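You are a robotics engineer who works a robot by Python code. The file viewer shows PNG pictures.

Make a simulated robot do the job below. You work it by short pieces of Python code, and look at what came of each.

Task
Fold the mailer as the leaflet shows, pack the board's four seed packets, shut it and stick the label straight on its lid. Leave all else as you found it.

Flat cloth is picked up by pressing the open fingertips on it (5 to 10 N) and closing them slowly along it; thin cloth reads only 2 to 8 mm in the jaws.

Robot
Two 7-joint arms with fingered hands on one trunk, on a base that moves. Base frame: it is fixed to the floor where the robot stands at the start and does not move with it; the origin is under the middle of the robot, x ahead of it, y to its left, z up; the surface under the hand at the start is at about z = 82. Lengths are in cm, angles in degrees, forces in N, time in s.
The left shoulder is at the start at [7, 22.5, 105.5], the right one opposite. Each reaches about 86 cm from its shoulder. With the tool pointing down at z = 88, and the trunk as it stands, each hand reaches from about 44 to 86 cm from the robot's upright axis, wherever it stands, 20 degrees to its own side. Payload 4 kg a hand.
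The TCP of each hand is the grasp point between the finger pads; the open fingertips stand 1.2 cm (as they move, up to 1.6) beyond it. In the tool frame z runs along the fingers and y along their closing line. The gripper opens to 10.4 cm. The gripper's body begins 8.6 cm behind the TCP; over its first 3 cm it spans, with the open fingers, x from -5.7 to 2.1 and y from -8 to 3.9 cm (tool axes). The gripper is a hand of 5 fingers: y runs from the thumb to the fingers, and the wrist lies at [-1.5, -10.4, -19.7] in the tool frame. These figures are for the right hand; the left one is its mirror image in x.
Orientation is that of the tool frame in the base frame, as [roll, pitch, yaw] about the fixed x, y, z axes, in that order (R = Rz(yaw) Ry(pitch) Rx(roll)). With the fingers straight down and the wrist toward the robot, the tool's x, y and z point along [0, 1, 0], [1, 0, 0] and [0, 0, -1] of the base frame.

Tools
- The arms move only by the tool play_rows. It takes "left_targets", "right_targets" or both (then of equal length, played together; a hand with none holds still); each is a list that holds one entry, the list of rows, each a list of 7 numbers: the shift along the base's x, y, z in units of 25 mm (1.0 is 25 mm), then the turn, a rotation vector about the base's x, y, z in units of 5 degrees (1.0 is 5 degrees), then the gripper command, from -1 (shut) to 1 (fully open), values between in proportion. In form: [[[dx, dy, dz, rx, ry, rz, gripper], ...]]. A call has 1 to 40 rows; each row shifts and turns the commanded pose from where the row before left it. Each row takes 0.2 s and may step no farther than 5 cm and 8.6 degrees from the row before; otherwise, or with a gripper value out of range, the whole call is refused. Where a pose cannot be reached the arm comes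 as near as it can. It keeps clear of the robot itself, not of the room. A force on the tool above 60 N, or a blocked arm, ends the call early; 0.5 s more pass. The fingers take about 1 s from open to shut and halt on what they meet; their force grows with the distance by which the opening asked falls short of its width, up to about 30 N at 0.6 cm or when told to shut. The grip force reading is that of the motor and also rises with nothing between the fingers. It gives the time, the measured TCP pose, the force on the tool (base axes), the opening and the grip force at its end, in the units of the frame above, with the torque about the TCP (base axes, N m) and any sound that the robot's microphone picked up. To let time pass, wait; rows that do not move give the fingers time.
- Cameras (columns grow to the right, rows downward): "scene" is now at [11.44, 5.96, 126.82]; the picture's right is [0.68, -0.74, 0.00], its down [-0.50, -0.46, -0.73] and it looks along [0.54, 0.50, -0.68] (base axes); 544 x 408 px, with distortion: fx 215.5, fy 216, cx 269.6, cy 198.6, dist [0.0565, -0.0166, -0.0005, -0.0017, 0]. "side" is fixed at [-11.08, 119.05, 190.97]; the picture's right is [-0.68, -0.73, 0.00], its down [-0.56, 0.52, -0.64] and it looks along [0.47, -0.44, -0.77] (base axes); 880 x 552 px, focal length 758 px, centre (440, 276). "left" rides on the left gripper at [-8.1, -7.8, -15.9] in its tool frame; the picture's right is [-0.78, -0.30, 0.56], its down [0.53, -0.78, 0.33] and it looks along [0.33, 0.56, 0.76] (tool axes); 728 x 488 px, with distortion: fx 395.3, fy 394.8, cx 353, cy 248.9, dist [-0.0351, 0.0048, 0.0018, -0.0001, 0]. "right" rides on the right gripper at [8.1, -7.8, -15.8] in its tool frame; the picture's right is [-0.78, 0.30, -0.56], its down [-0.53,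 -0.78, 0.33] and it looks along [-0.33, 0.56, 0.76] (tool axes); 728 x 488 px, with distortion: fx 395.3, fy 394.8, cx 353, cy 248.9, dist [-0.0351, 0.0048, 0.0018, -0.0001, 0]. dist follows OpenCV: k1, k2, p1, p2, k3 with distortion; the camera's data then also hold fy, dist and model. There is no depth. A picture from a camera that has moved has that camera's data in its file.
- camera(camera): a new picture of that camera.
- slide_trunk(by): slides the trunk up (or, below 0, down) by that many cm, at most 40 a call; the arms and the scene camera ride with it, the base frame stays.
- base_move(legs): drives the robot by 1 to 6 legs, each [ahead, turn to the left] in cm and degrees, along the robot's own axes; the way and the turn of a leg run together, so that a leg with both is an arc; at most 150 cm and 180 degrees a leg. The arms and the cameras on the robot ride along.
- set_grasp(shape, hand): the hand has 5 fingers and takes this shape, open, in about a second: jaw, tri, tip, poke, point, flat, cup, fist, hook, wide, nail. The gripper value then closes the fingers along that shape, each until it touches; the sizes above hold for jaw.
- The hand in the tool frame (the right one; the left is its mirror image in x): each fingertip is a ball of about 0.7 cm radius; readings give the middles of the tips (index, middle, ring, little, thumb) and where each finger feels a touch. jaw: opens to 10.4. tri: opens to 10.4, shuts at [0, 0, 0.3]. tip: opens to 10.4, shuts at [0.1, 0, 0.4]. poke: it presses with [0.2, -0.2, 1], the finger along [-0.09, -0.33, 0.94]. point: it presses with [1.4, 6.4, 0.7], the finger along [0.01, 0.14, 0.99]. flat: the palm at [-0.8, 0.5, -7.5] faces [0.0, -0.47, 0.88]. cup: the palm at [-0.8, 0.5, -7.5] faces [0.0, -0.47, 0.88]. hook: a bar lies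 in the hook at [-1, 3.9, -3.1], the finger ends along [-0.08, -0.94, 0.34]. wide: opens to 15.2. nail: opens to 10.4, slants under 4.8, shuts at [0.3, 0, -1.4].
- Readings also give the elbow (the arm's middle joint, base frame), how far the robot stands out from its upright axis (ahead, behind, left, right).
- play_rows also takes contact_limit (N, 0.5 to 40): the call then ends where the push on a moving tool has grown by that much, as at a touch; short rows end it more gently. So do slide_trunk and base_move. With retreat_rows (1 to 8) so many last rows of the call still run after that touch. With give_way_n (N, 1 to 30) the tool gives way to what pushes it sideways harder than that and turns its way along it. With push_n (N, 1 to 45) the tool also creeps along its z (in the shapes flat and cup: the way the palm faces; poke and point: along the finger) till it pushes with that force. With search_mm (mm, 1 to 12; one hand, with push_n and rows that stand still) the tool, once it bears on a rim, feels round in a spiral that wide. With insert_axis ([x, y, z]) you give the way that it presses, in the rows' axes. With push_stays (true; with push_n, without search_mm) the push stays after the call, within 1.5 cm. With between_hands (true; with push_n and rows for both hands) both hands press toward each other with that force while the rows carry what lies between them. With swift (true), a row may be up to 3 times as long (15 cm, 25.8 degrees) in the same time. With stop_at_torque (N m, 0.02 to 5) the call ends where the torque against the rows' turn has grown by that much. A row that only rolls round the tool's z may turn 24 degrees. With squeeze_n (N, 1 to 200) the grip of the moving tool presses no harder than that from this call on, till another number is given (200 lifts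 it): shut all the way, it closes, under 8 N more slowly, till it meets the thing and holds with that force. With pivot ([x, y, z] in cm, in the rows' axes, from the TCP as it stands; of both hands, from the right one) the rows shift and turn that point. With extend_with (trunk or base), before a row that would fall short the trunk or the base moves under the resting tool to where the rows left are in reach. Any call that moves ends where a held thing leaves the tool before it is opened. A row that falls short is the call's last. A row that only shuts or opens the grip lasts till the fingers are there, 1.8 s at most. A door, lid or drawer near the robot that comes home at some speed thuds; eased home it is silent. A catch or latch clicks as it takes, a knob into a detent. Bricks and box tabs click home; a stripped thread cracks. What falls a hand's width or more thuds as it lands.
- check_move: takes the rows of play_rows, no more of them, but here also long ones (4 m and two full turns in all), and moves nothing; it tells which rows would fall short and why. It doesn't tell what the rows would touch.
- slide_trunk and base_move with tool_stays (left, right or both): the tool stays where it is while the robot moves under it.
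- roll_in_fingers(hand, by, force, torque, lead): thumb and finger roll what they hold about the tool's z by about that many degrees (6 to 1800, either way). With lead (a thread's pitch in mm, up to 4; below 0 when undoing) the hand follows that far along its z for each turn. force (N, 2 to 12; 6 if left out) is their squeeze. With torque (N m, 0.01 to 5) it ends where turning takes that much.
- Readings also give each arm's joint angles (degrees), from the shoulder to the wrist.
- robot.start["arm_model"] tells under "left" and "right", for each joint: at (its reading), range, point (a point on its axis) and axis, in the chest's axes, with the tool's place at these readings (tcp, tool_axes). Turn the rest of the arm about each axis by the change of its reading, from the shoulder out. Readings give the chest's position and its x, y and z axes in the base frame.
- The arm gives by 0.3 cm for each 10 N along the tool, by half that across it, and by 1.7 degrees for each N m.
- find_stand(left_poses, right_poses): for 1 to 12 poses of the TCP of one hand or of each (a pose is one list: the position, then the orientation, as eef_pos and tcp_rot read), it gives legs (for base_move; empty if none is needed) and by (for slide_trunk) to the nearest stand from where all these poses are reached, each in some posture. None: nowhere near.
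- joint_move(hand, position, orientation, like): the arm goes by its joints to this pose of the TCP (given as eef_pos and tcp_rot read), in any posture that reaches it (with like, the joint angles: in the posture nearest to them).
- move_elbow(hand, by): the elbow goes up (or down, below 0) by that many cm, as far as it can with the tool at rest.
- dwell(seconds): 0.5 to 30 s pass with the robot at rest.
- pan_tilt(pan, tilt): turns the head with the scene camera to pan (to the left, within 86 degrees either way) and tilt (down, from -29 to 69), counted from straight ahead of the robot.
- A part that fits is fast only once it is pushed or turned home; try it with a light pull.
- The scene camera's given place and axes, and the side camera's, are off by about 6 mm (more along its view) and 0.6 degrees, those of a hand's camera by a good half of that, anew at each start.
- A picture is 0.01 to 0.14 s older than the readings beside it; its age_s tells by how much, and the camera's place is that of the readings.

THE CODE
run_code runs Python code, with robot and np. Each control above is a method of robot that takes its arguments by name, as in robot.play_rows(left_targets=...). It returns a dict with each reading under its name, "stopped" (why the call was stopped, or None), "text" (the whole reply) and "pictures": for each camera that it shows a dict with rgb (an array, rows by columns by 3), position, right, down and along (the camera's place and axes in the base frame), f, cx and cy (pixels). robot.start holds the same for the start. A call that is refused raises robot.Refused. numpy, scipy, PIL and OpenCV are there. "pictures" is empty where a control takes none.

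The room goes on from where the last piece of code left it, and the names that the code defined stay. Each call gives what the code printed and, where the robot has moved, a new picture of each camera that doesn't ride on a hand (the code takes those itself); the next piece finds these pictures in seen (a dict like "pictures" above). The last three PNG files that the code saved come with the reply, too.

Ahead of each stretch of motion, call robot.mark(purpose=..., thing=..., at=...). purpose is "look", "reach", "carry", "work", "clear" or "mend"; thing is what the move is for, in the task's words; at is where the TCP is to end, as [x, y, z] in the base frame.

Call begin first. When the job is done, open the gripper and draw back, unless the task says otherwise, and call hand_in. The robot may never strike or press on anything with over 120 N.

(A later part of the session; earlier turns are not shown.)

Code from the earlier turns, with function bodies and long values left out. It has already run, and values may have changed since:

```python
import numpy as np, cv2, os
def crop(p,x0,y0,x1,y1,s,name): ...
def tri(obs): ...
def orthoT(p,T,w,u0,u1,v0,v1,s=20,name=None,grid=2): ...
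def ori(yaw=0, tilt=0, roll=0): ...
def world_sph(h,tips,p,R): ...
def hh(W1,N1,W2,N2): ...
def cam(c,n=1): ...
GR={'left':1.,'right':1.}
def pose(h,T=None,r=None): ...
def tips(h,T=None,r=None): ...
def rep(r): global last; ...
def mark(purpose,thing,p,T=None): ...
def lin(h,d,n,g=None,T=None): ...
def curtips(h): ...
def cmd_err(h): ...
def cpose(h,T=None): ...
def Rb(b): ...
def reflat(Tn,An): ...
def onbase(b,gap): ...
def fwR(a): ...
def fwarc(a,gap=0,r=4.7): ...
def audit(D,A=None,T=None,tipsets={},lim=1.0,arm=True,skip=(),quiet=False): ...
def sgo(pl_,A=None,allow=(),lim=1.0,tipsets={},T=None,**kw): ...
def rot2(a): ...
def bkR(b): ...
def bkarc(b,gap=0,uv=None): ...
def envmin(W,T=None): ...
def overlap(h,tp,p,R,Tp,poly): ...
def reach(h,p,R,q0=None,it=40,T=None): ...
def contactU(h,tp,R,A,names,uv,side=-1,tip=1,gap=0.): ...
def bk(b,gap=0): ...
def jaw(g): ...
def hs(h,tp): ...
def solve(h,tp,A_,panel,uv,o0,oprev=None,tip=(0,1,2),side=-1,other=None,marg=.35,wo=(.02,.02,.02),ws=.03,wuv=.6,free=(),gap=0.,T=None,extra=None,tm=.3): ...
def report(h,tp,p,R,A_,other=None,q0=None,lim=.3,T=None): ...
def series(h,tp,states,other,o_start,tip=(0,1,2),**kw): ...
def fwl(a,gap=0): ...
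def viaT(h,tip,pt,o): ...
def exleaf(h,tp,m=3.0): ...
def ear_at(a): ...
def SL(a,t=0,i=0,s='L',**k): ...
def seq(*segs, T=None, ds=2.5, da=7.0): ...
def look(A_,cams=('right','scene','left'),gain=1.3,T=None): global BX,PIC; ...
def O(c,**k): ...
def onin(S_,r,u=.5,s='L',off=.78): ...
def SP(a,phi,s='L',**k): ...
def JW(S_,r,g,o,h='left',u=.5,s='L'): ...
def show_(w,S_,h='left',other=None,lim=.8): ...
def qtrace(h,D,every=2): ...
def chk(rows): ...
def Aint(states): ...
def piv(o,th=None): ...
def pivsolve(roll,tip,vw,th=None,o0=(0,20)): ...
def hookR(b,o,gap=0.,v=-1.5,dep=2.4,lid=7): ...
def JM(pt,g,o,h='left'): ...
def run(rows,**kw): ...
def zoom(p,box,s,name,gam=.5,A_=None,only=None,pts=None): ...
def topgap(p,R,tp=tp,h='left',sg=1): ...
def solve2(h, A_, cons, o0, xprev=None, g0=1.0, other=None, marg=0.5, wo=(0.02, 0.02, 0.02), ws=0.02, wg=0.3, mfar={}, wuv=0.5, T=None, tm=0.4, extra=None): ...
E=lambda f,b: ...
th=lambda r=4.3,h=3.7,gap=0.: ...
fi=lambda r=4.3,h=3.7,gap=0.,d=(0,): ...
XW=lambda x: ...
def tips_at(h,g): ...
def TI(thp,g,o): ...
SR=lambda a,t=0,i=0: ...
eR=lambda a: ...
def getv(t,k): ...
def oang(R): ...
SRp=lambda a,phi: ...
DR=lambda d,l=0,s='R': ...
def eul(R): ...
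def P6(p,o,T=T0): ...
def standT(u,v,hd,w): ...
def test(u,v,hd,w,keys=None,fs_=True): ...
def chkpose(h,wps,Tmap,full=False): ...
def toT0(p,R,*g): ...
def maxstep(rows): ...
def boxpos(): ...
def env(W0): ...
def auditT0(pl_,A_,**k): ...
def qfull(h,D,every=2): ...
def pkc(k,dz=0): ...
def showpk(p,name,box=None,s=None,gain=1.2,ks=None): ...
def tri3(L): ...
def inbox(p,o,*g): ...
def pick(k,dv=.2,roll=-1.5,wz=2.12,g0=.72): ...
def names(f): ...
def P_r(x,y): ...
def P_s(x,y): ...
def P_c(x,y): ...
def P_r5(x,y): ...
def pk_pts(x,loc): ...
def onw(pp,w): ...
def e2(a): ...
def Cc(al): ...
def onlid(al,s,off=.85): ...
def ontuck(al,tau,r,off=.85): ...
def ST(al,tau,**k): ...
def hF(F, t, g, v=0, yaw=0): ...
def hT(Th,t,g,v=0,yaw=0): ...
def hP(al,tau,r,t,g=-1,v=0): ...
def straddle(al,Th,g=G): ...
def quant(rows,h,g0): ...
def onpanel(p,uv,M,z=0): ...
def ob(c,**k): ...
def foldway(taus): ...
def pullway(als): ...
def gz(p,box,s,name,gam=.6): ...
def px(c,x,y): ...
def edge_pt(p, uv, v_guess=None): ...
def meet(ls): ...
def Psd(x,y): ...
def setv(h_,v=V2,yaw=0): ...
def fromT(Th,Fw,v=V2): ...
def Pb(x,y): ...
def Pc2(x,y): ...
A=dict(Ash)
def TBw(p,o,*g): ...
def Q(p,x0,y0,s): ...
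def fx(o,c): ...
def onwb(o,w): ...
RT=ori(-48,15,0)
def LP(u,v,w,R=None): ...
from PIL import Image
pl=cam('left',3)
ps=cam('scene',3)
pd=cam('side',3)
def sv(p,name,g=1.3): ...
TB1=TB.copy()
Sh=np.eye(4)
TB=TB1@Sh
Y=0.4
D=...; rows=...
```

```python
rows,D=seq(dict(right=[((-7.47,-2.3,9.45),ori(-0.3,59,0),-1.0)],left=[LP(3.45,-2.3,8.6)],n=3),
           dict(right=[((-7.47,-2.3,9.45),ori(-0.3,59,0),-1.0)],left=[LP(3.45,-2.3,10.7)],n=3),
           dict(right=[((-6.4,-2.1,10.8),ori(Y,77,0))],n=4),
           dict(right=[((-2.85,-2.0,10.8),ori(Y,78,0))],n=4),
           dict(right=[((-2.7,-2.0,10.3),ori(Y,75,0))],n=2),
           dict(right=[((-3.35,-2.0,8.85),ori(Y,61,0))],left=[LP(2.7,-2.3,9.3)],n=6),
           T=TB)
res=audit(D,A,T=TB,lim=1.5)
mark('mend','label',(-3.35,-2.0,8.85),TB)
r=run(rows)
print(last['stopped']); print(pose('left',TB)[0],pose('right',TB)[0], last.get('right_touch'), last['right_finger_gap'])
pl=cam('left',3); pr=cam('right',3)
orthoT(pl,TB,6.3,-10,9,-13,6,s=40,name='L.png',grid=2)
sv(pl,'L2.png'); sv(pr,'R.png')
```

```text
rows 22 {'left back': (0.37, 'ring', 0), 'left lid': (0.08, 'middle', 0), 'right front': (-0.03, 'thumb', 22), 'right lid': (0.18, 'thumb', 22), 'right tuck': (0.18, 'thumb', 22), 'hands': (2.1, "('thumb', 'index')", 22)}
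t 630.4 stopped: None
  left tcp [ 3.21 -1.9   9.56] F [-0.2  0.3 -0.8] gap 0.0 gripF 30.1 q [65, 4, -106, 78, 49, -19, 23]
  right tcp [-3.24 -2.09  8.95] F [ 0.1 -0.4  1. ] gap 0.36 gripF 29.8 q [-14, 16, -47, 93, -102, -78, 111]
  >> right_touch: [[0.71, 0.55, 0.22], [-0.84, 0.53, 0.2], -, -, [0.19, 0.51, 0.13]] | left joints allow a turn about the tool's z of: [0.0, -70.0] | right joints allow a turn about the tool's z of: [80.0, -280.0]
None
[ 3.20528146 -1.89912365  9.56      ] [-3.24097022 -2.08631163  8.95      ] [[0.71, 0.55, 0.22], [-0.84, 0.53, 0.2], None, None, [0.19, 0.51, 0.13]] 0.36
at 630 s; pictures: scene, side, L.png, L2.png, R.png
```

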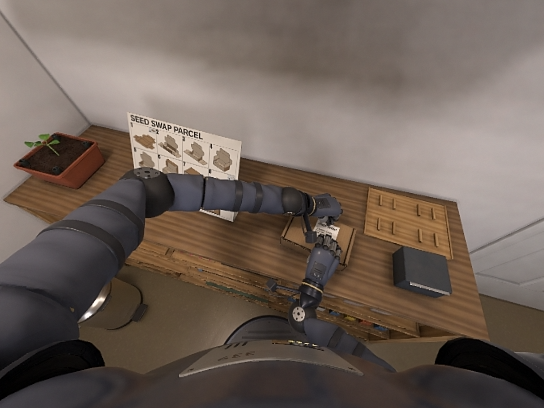

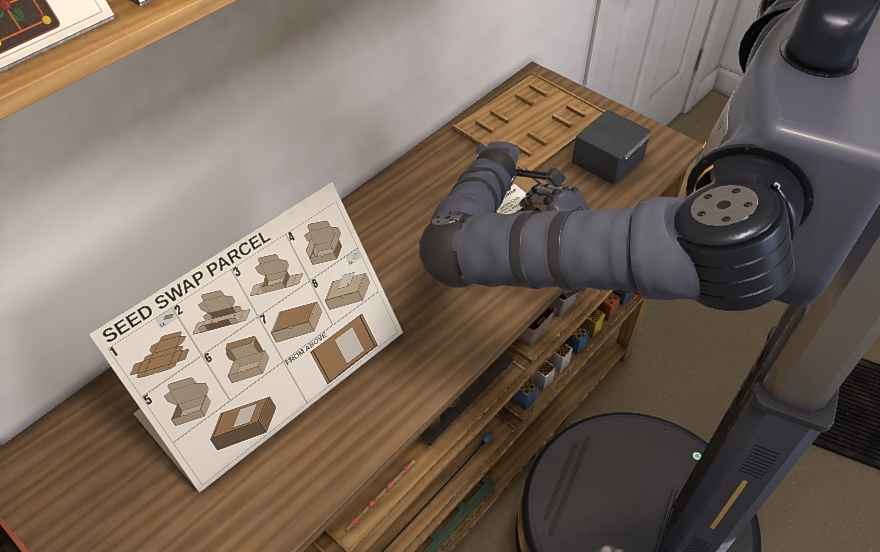

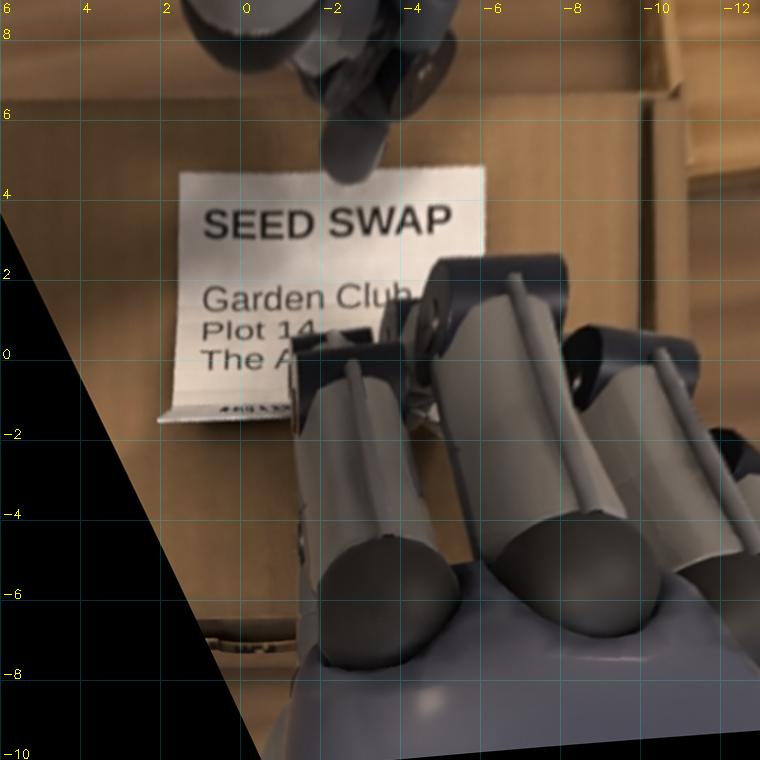

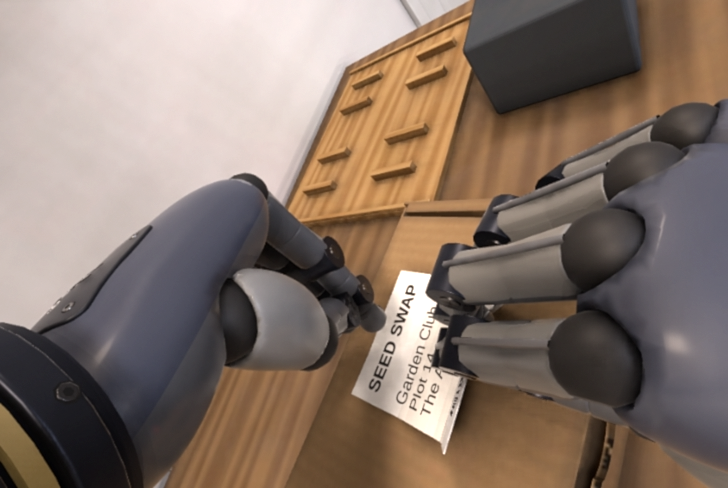

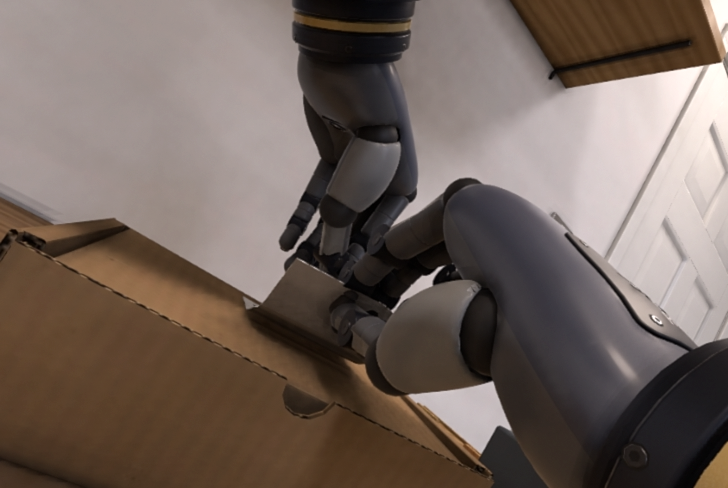

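```python
crop(pr,220,220,420,400,5,'R.png')
crop(pl,340,250,560,470,4,'L.png')
print(last['right_fingertips']); print(tips('right',TB)); print(tips('left',TB))
ps=cam('scene',3); crop(ps,280,190,370,280,10,'S.png')
import inspect
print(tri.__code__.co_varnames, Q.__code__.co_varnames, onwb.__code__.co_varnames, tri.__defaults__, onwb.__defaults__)
```

```text
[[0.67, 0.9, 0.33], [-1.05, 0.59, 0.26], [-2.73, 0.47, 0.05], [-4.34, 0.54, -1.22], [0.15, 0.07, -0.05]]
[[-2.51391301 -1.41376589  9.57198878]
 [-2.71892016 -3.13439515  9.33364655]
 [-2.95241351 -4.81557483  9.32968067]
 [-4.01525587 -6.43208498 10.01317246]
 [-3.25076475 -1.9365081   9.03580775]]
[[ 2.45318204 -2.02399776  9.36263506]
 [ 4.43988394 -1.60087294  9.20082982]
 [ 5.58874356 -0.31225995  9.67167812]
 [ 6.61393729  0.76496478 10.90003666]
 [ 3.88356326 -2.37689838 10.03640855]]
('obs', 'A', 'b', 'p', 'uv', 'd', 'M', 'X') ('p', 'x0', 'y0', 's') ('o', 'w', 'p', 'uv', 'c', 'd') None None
at 630 s; pictures: R.png, L.png, S.png
```

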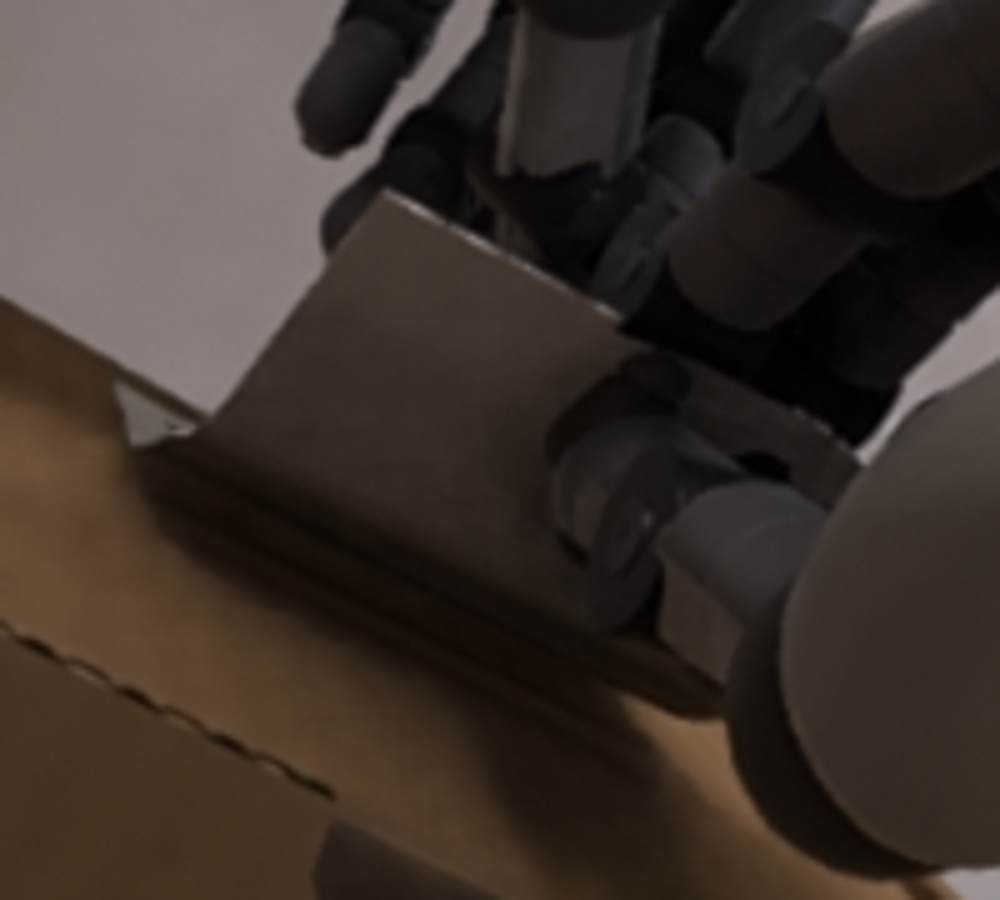

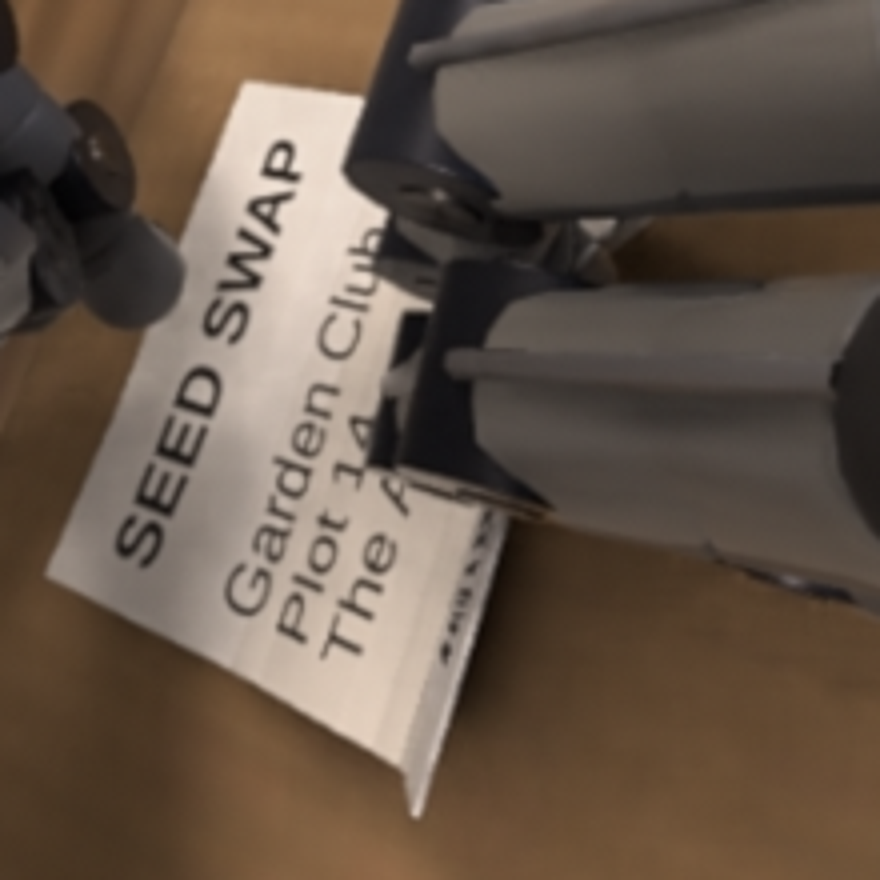

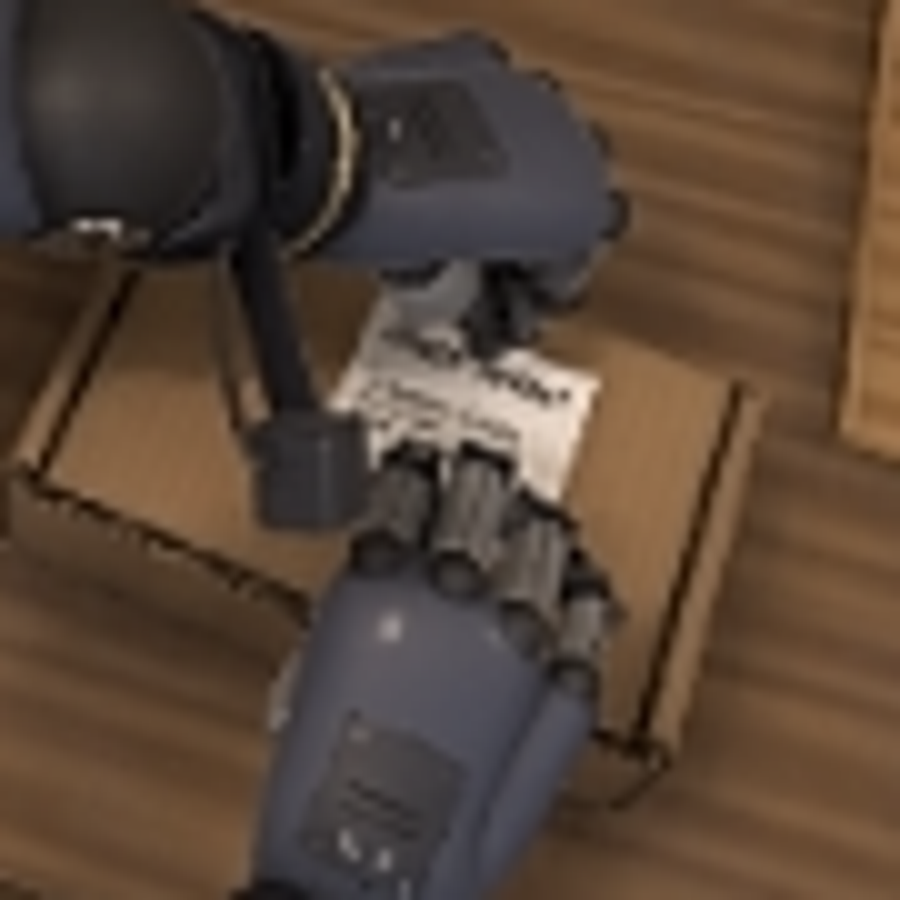

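```python
qL=Q(pl,340,250,4); qR=Q(pr,220,220,5)
for nm,a,b in [('far',(48,573),(115,383)),('j1',(235,668),(133,446)),('j2',(403,770),(200,433)),('near',(417,818),(388,190))]:
    X=tri([qL(*a),qR(*b)])
    print(nm,X, )
    try:
        Xv=np.array(X[0] if isinstance(X,tuple) else X)
        print('  TB',np.round((np.linalg.inv(TB)@np.r_[Xv,1])[:3],2))
    except Exception as e: print(e)
```

```text
far (array([59.75612176, 41.25754478, 88.26460978]), [array([-1.5,  1.9]), array([1.5, 1.4])])
  TB [4.83 1.59 6.13]
j1 (array([56.4025087 , 41.56418013, 88.21860227]), [array([-1.5,  2. ]), array([1.6, 1.4])])
  TB [1.46 1.62 6.09]
j2 (array([53.3825564 , 41.94717342, 89.1285171 ]), [array([-1.3,  1.9]), array([1.5, 1.3])])
  TB [-1.58  1.76  7.  ]
near (array([51.50553977, 42.28564223, 92.08070977]), [array([-1.6,  2.3]), array([1.5, 1.4])])
  TB [-3.48  1.94  9.95]
at 630 s; pictures: none, as the robot has not moved
```

```python
rows,D=seq(dict(left=[LP(2.3,-2.45,7.75)],n=3),T=TB)
_,D2=seq(dict(left=[LP(2.3,-2.45,7.0)],n=3),T=TB)
res=audit(D2,A,T=TB,lim=1.5)
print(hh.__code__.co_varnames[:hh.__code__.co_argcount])
```

```text
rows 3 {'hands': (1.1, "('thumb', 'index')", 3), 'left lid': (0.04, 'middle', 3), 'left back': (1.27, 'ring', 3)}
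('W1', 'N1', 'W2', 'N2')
at 630 s; pictures: none, as the robot has not moved
```

```python
mark('work','label',LP(2.3,-2.45,7.3)[0],TB)
r=run(rows)
print(tips('left',TB))
r=run(lin('left',(0,0,0),5,T=TB),push_n=10,insert_axis=[0,0,-1],push_stays=True)
print(tips('left',TB))
pl=cam('left',3); pr=cam('right',3)
orthoT(pl,TB,6.3,-10,9,-13,6,s=40,name='L.png',grid=2)
crop(pr,200,200,420,400,5,'R.png'); sv(pl,'L2.png')
```

```text
t 631.2 stopped: None
  left tcp [ 2.86 -1.92  8.1 ] F [0.1 0.  0. ] gap 0.0 gripF 30.1 q [63, 4, -106, 76, 48, -18, 22]
  right tcp [-3.25 -2.1   8.94] F [ 0.4  0.3 -0.4] gap 0.36 gripF 29.9 q [-14, 16, -47, 93, -102, -78, 111]
  >> right_touch: [[0.69, 0.52, 0.12], [-0.89, 0.48, 0.21], -, -, [0.15, 0.53, 0.08]] | left joints allow a turn about the tool's z of: [0.0, -70.0]
[[ 2.10355755 -2.04214181  7.90224626]
 [ 4.0902724  -1.61859838  7.7417001 ]
 [ 5.2390671  -0.33113825  8.21584897]
 [ 6.26411616  0.74306503  9.44697111]
 [ 3.5338696  -2.39668773  8.57530245]]
t 632.4 stopped: None
  left tcp [ 2.87 -2.11  7.43] F [-0.2  1.4  9. ] gap 0.0 gripF 30.1 q [62, 4, -106, 75, 47, -17, 22]
  right tcp [-3.26 -2.11  8.94] F [ 1.9 -1.3 -0.2] gap 0.36 gripF 30.2 q [-14, 16, -47, 93, -102, -79, 111]
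  >> left_mean force: [-0.44, 0.56, 5.62] | left_still pressing with: 10 | right_mean force: [1.06, -0.16, -0.57] | right_touch: [[0.7, 0.55, 0.14], [-0.93, 0.4, 0.15], -, -, [0.22, 0.4, 0.06]] | left joints allow a turn about the tool's z of: [0.0, -60.0]
[[ 2.1195988  -2.22881191  7.22862156]
 [ 3.95671876 -1.69331229  7.11059444]
 [ 5.26226781 -0.53238883  7.54968257]
 [ 6.28578084  0.54432764  8.77988691]
 [ 3.54403742 -2.58654233  7.91236386]]
at 632 s; pictures: scene, side, L.png, R.png, L2.png
```

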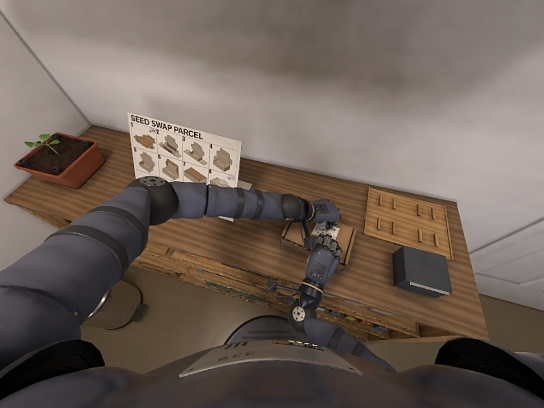

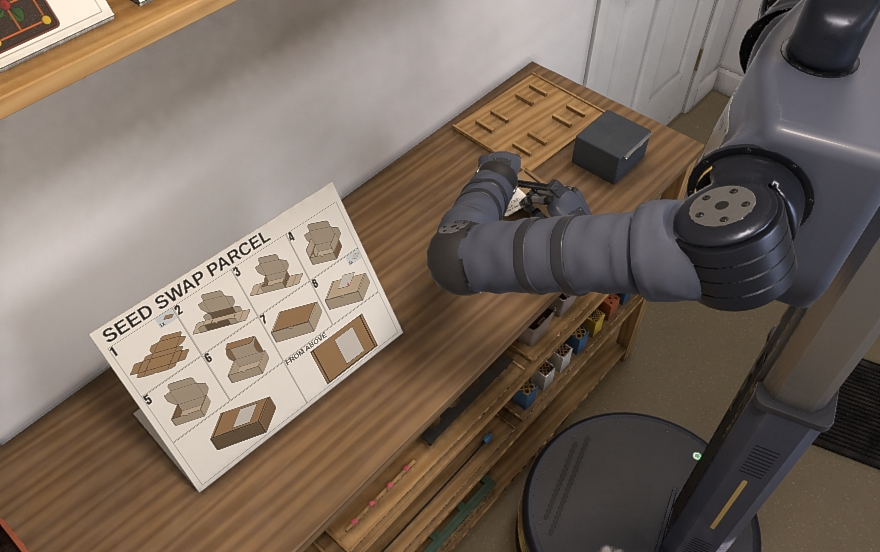

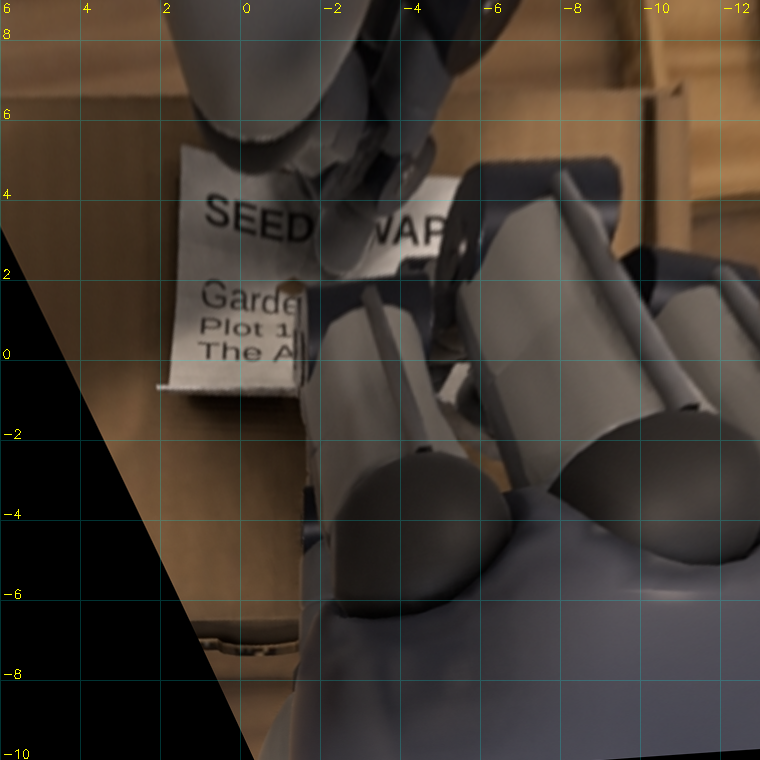

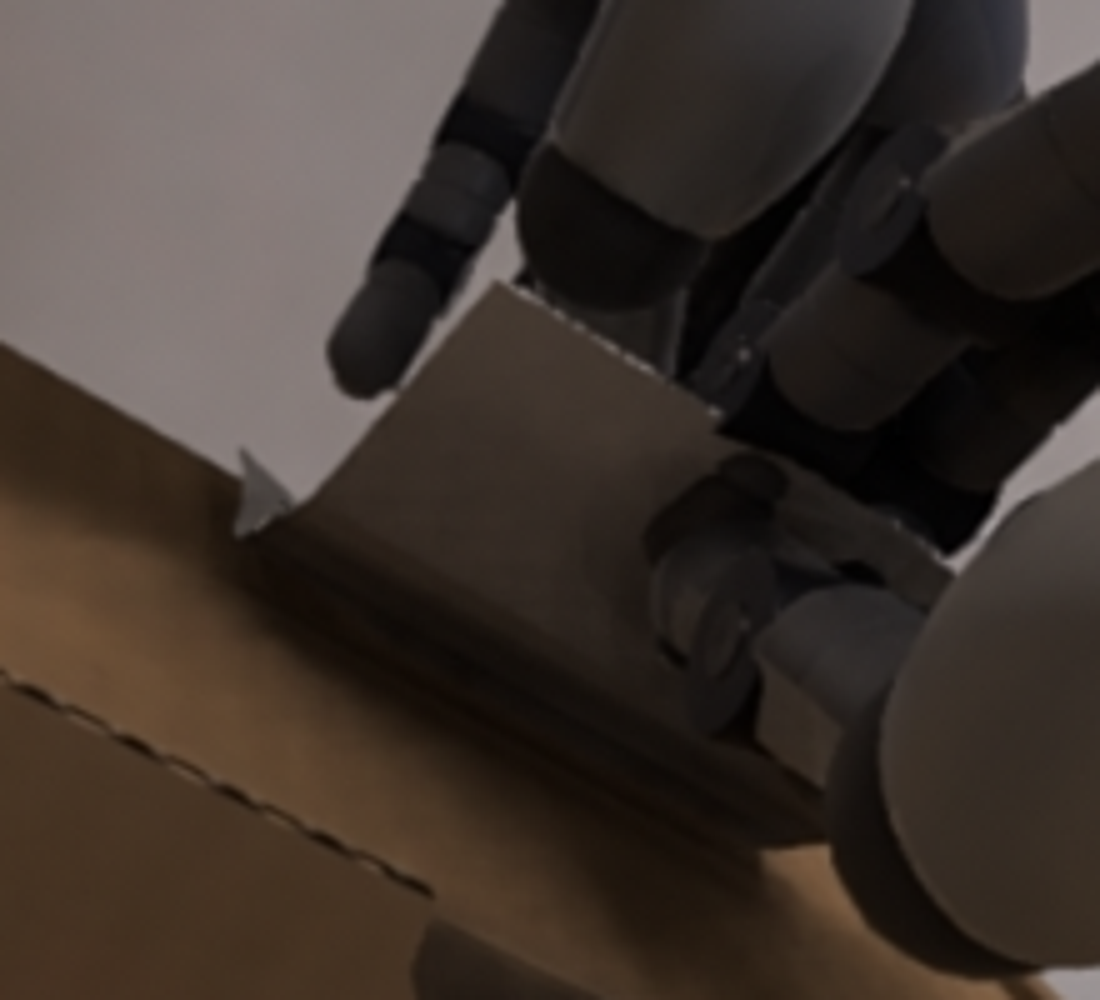

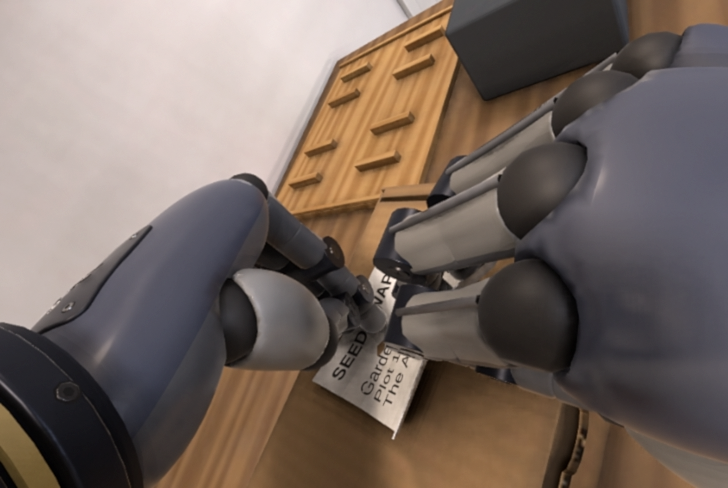

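```python
rows,D=seq(dict(right=[((-3.7,-2.05,9.3),ori(Y,60,0),-0.7)],n=3),
           dict(right=[((-4.2,-2.05,9.35),ori(Y,60,0),-0.7)],n=2),
           dict(right=[((-8.0,-2.05,9.4),ori(Y,59,0),-0.7)],n=7),
           T=TB)
print(rows.keys())
res=audit(D,A,T=TB,lim=2.5)
print(np.round(np.array(rows['right_targets']),2))
# camera-to-hand clearance
W1,N1=world_sph('left',*pose('left',TB),curtips('left'))[:2] if False else (None,None)
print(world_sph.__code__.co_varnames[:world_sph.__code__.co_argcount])
```

```text
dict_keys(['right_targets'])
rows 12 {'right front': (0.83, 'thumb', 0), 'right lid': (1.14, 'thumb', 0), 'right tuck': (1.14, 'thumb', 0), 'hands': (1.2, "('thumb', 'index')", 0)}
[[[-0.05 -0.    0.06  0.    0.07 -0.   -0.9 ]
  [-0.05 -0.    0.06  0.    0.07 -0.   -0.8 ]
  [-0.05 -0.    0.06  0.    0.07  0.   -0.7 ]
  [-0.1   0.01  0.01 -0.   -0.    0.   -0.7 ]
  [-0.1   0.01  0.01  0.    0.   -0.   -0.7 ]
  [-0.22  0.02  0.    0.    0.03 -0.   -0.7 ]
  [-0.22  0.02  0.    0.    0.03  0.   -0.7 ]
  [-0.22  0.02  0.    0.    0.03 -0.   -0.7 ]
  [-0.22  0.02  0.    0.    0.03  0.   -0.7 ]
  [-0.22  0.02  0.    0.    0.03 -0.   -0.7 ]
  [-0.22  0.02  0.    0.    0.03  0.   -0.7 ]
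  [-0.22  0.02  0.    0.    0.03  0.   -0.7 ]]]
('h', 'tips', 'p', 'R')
at 632 s; pictures: none, as the robot has not moved
```

```python
rows,D=seq(dict(right=[((-3.35,-2.0,8.87),ori(Y,61,0),-0.7)],n=2),
           dict(right=[((-3.7,-2.0,9.35),ori(Y,60,0),-0.7)],n=3),
           dict(right=[((-8.0,-2.05,9.45),ori(Y,59,0),-0.7)],n=8),
           T=TB)
res=audit(D,A,T=TB,lim=2.5,tipsets={'right':jaw(-0.7)})
o=world_sph('left',curtips('left'),*pose('left',TB)); print(type(o),len(o), set(o[1]) if len(o)>1 else '')
WL,NL=o
iscam=np.array(['cam' in n for n in NL]); print(WL[iscam])
for u,w,t in [(-3.35,8.9,61),(-3.7,9.35,60),(-5,9.4,60),(-6.5,9.4,59),(-8,9.45,59)]:
    WR,NR=world_sph('right',jaw(-0.7),np.array([u,-2.0,w]),ori(Y,t,0))
    print(u,hh(WL[iscam],list(np.array(NL)[iscam]),WR,NR), hh(WL,NL,WR,NR))
```

```text
rows 13 {'right front': (-0.1, 'thumb', 0), 'right lid': (0.12, 'thumb', 0), 'right tuck': (0.12, 'thumb', 0), 'hands': (1.0, "('thumb', 'index')", 0)}
<class 'tuple'> 2 {np.str_('ring'), np.str_('thumb'), np.str_('little'), np.str_('index'), np.str_('middle'), np.str_('wrist'), np.str_('cam'), np.str_('palm')}
[[ -7.24983667   4.45214119  20.9777577    1.        ]
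 [ -8.76156178   3.38791865  21.18298345   1.43333333]
 [-10.27328688   2.32369611  21.38820919   1.86666667]
 [-11.78501198   1.25947358  21.59343494   2.3       ]]
-3.35 (4.5, 'cam', 'palm') (1.0, 'thumb', 'index')
-3.7 (3.9, 'cam', 'palm') (1.1, 'thumb', 'index')
-5 (3.5, 'cam', 'palm') (2.1, 'thumb', 'index')
-6.5 (3.1, 'cam', 'palm') (3.1, 'cam', 'palm')
-8 (3.1, 'cam', 'palm') (3.1, 'cam', 'palm')
at 632 s; pictures: none, as the robot has not moved
```

```python
mark('clear','label',(-8.0,-2.05,9.45),TB)
r=run(rows,contact_limit=6)
print(tips('right',TB)); print(tips('left',TB))
pl=cam('left',3); pr=cam('right',3)
orthoT(pl,TB,6.3,-10,9,-13,6,s=40,name='L.png',grid=2)
crop(pr,180,200,420,400,5,'R.png'); sv(pl,'L2.png')
```

```text
t 635.1 stopped: stopped in row 8 (right hand): the force on the tool changed by as much as was asked; the commanded pose now lies on the row's line, as far along as the tool got
  left tcp [ 2.7  -2.27  7.42] F [-2.3 -0.4 10.7] gap 0.0 gripF 29.9 q [62, 4, -106, 75, 47, -17, 22]
  right tcp [-4.09 -2.22  9.29] F [ 1.4  0.1 -2.7] gap 1.49 gripF 0.1 q [-15, 16, -48, 95, -102, -78, 110]
  >> left_still pressing with: 10 | right_touch: [-, -, -, -, [-0.23, -0.79, 0.59]] | right joints allow a turn about the tool's z of: [80.0, -280.0] | stopped in row 8 (right hand): the force on the tool changed by as much as was asked; the commanded pose now lies on the row's line, as far along as the tool got
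[[-3.06275052 -1.68518074 10.42548762]
 [-2.93817012 -3.28457494 10.42125355]
 [-3.15753299 -4.87646485 10.64117724]
 [-4.25909605 -6.454468   11.35347274]
 [-4.54671374 -2.4139686   7.95655639]]
[[ 1.95303084 -2.39098948  7.21528058]
 [ 3.72651382 -1.84819921  7.2269788 ]
 [ 5.09737301 -0.70121255  7.55449469]
 [ 6.11796824  0.3693851   8.79243898]
 [ 3.37417773 -2.75361244  7.90328211]]
at 635 s; pictures: scene, side, L.png, R.png, L2.png
```

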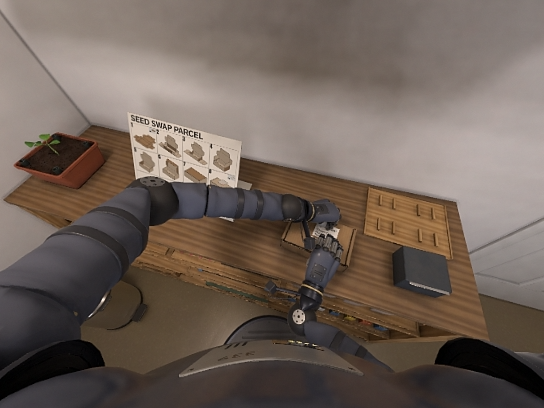

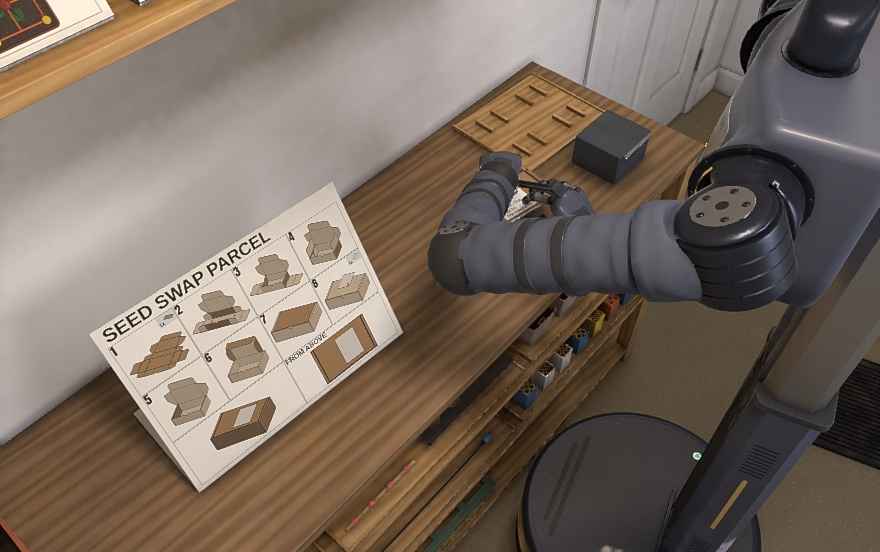

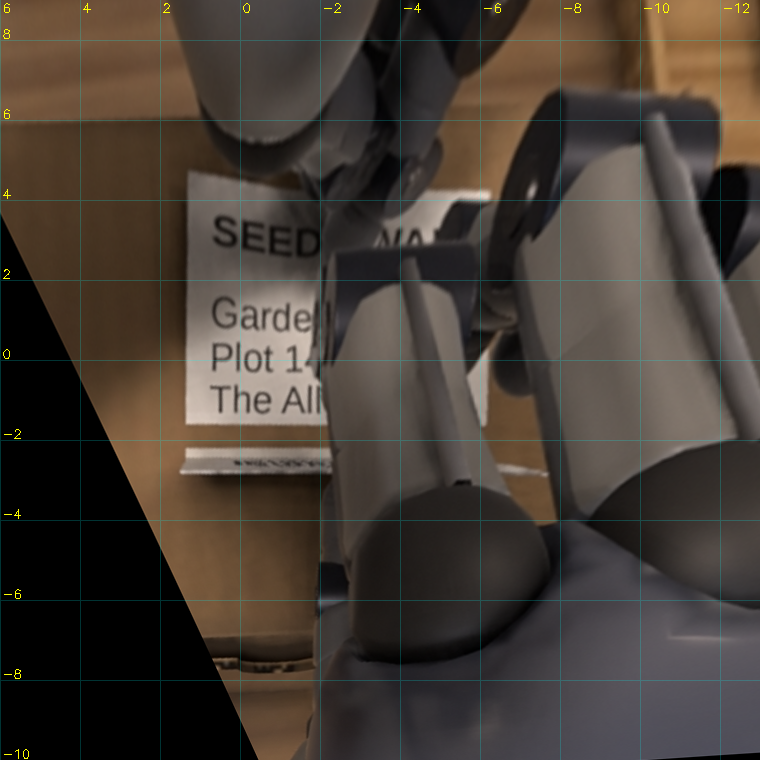

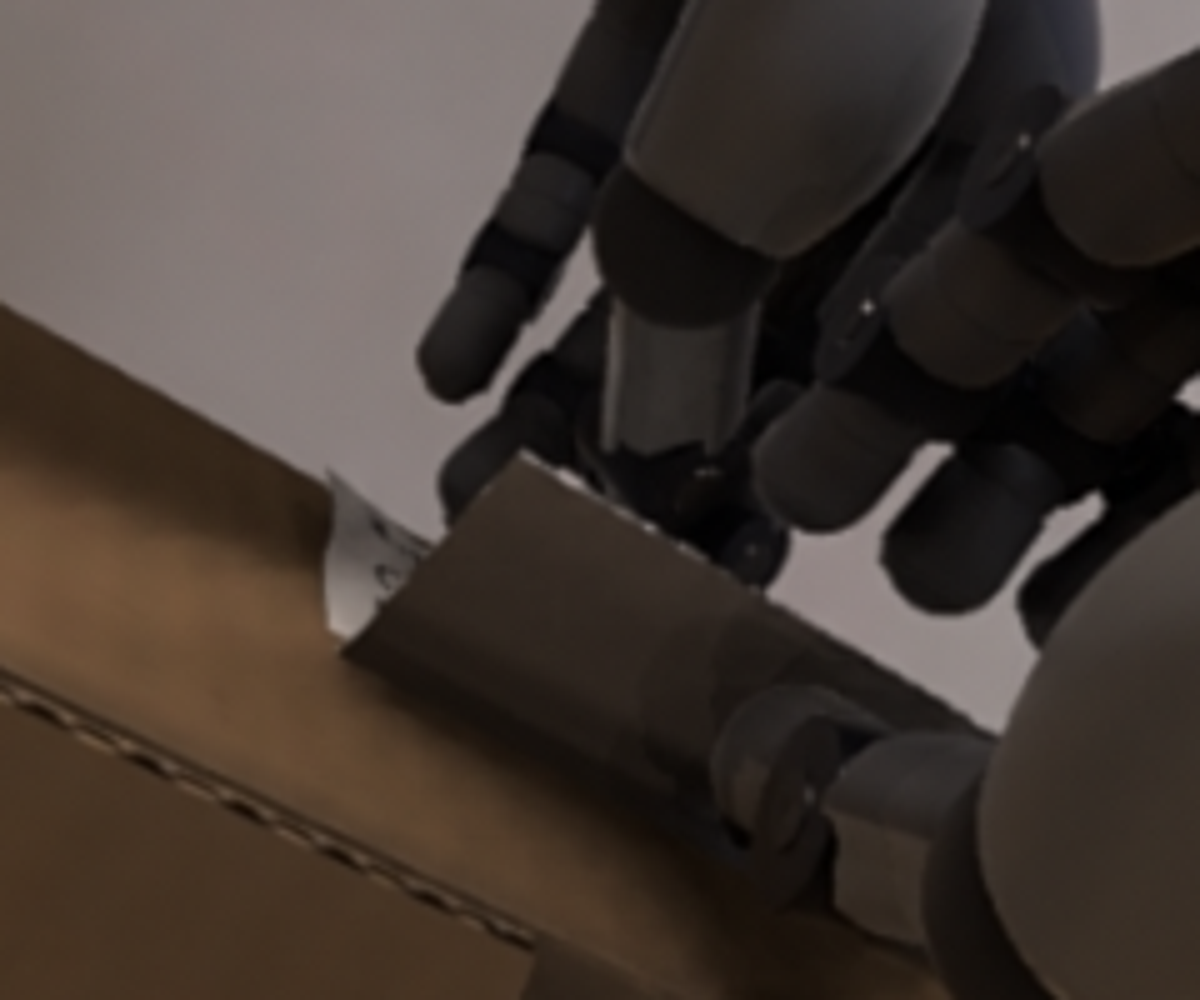

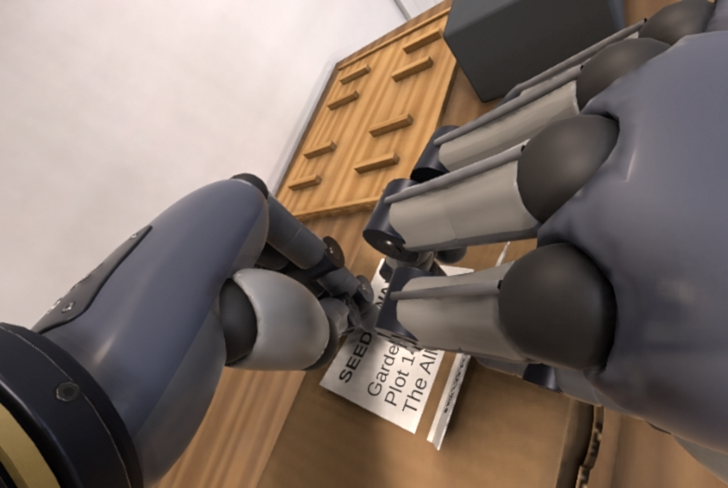

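```python
print(last['right_torque'],last['left_torque'])
r=robot.dwell(seconds=1.0); 
print(r['text'])
pr=cam('right',5); pl=cam('left',3)
im=np.array(pr['rgb'],float)[250:430,230:450]
im=np.clip((im/255)**0.6*330,0,255).astype(np.uint8)
Image.fromarray(im).resize((220*5,180*5),Image.BICUBIC).save('R.png')
sv(pr,'R2.png',1.6)
crop(pl,400,200,680,488,4,'L.png')
```

```text
[0.0, -0.03, 0.01] [-0.02, -0.08, 0.0]
t: 636.1
left_eef_pos: [57.3, 37.6, 89.51]
left_tcp_rot: [165.9, -0.7, 37.4]
left_ft_force: [-1.4, 0.2, 9.0]
left_mean force: [-2.22, 0.07, 10.28]
left_still pressing with: 10
left_torque: [0.04, -0.11, 0.0]
left_finger_gap: 0.0
left_grip_force: 29.9
left_shape: jaw
left_fingertips: [[-0.64, -0.45, 0.09], [1.07, 0.44, 0.37], [2.83, 0.45, 0.01], [4.32, 0.64, -1.2], [0.18, 0.9, -0.27]]
left_joint angles: [62.2, 3.7, -106.5, 75.3, 47.0, -17.1, 21.7]
left_elbow: [33.41, 73.63, 118.92]
right_eef_pos: [50.61, 38.46, 91.61]
right_tcp_rot: [120.8, 0.0, 85.8]
right_ft_force: [0.0, -0.2, 0.3]
right_mean force: [0.5, -0.91, -1.09]
right_torque: [-0.01, 0.0, 0.01]
right_finger_gap: 1.57
right_grip_force: 0.2
right_shape: jaw
right_fingertips: [[0.53, 1.5, 0.32], [-1.07, 1.56, 0.42], [-2.66, 1.64, 0.11], [-4.23, 1.7, -1.21], [0.14, -1.37, 0.21]]
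right_joint angles: [-15.6, 16.1, -47.5, 95.4, -101.3, -78.1, 108.8]
right_elbow: [18.99, 10.99, 103.82]
trunk travel left (down, up): [-84.4, 9.6]
robot x, y, heading: [8.24, 39.26, 21.4]
stands out: [51.3, 27.0, 30.8, 37.7]
chest position: [8.04, 39.29, 134.79]
chest axes: [[0.9307, 0.3657, 0.001], [-0.3657, 0.9307, -0.0005], [-0.0011, 0.0001, 1.0]]
head pan, tilt: [0.0, 55.9]
at 636 s; pictures: scene, side, R.png, R2.png, L.png
```

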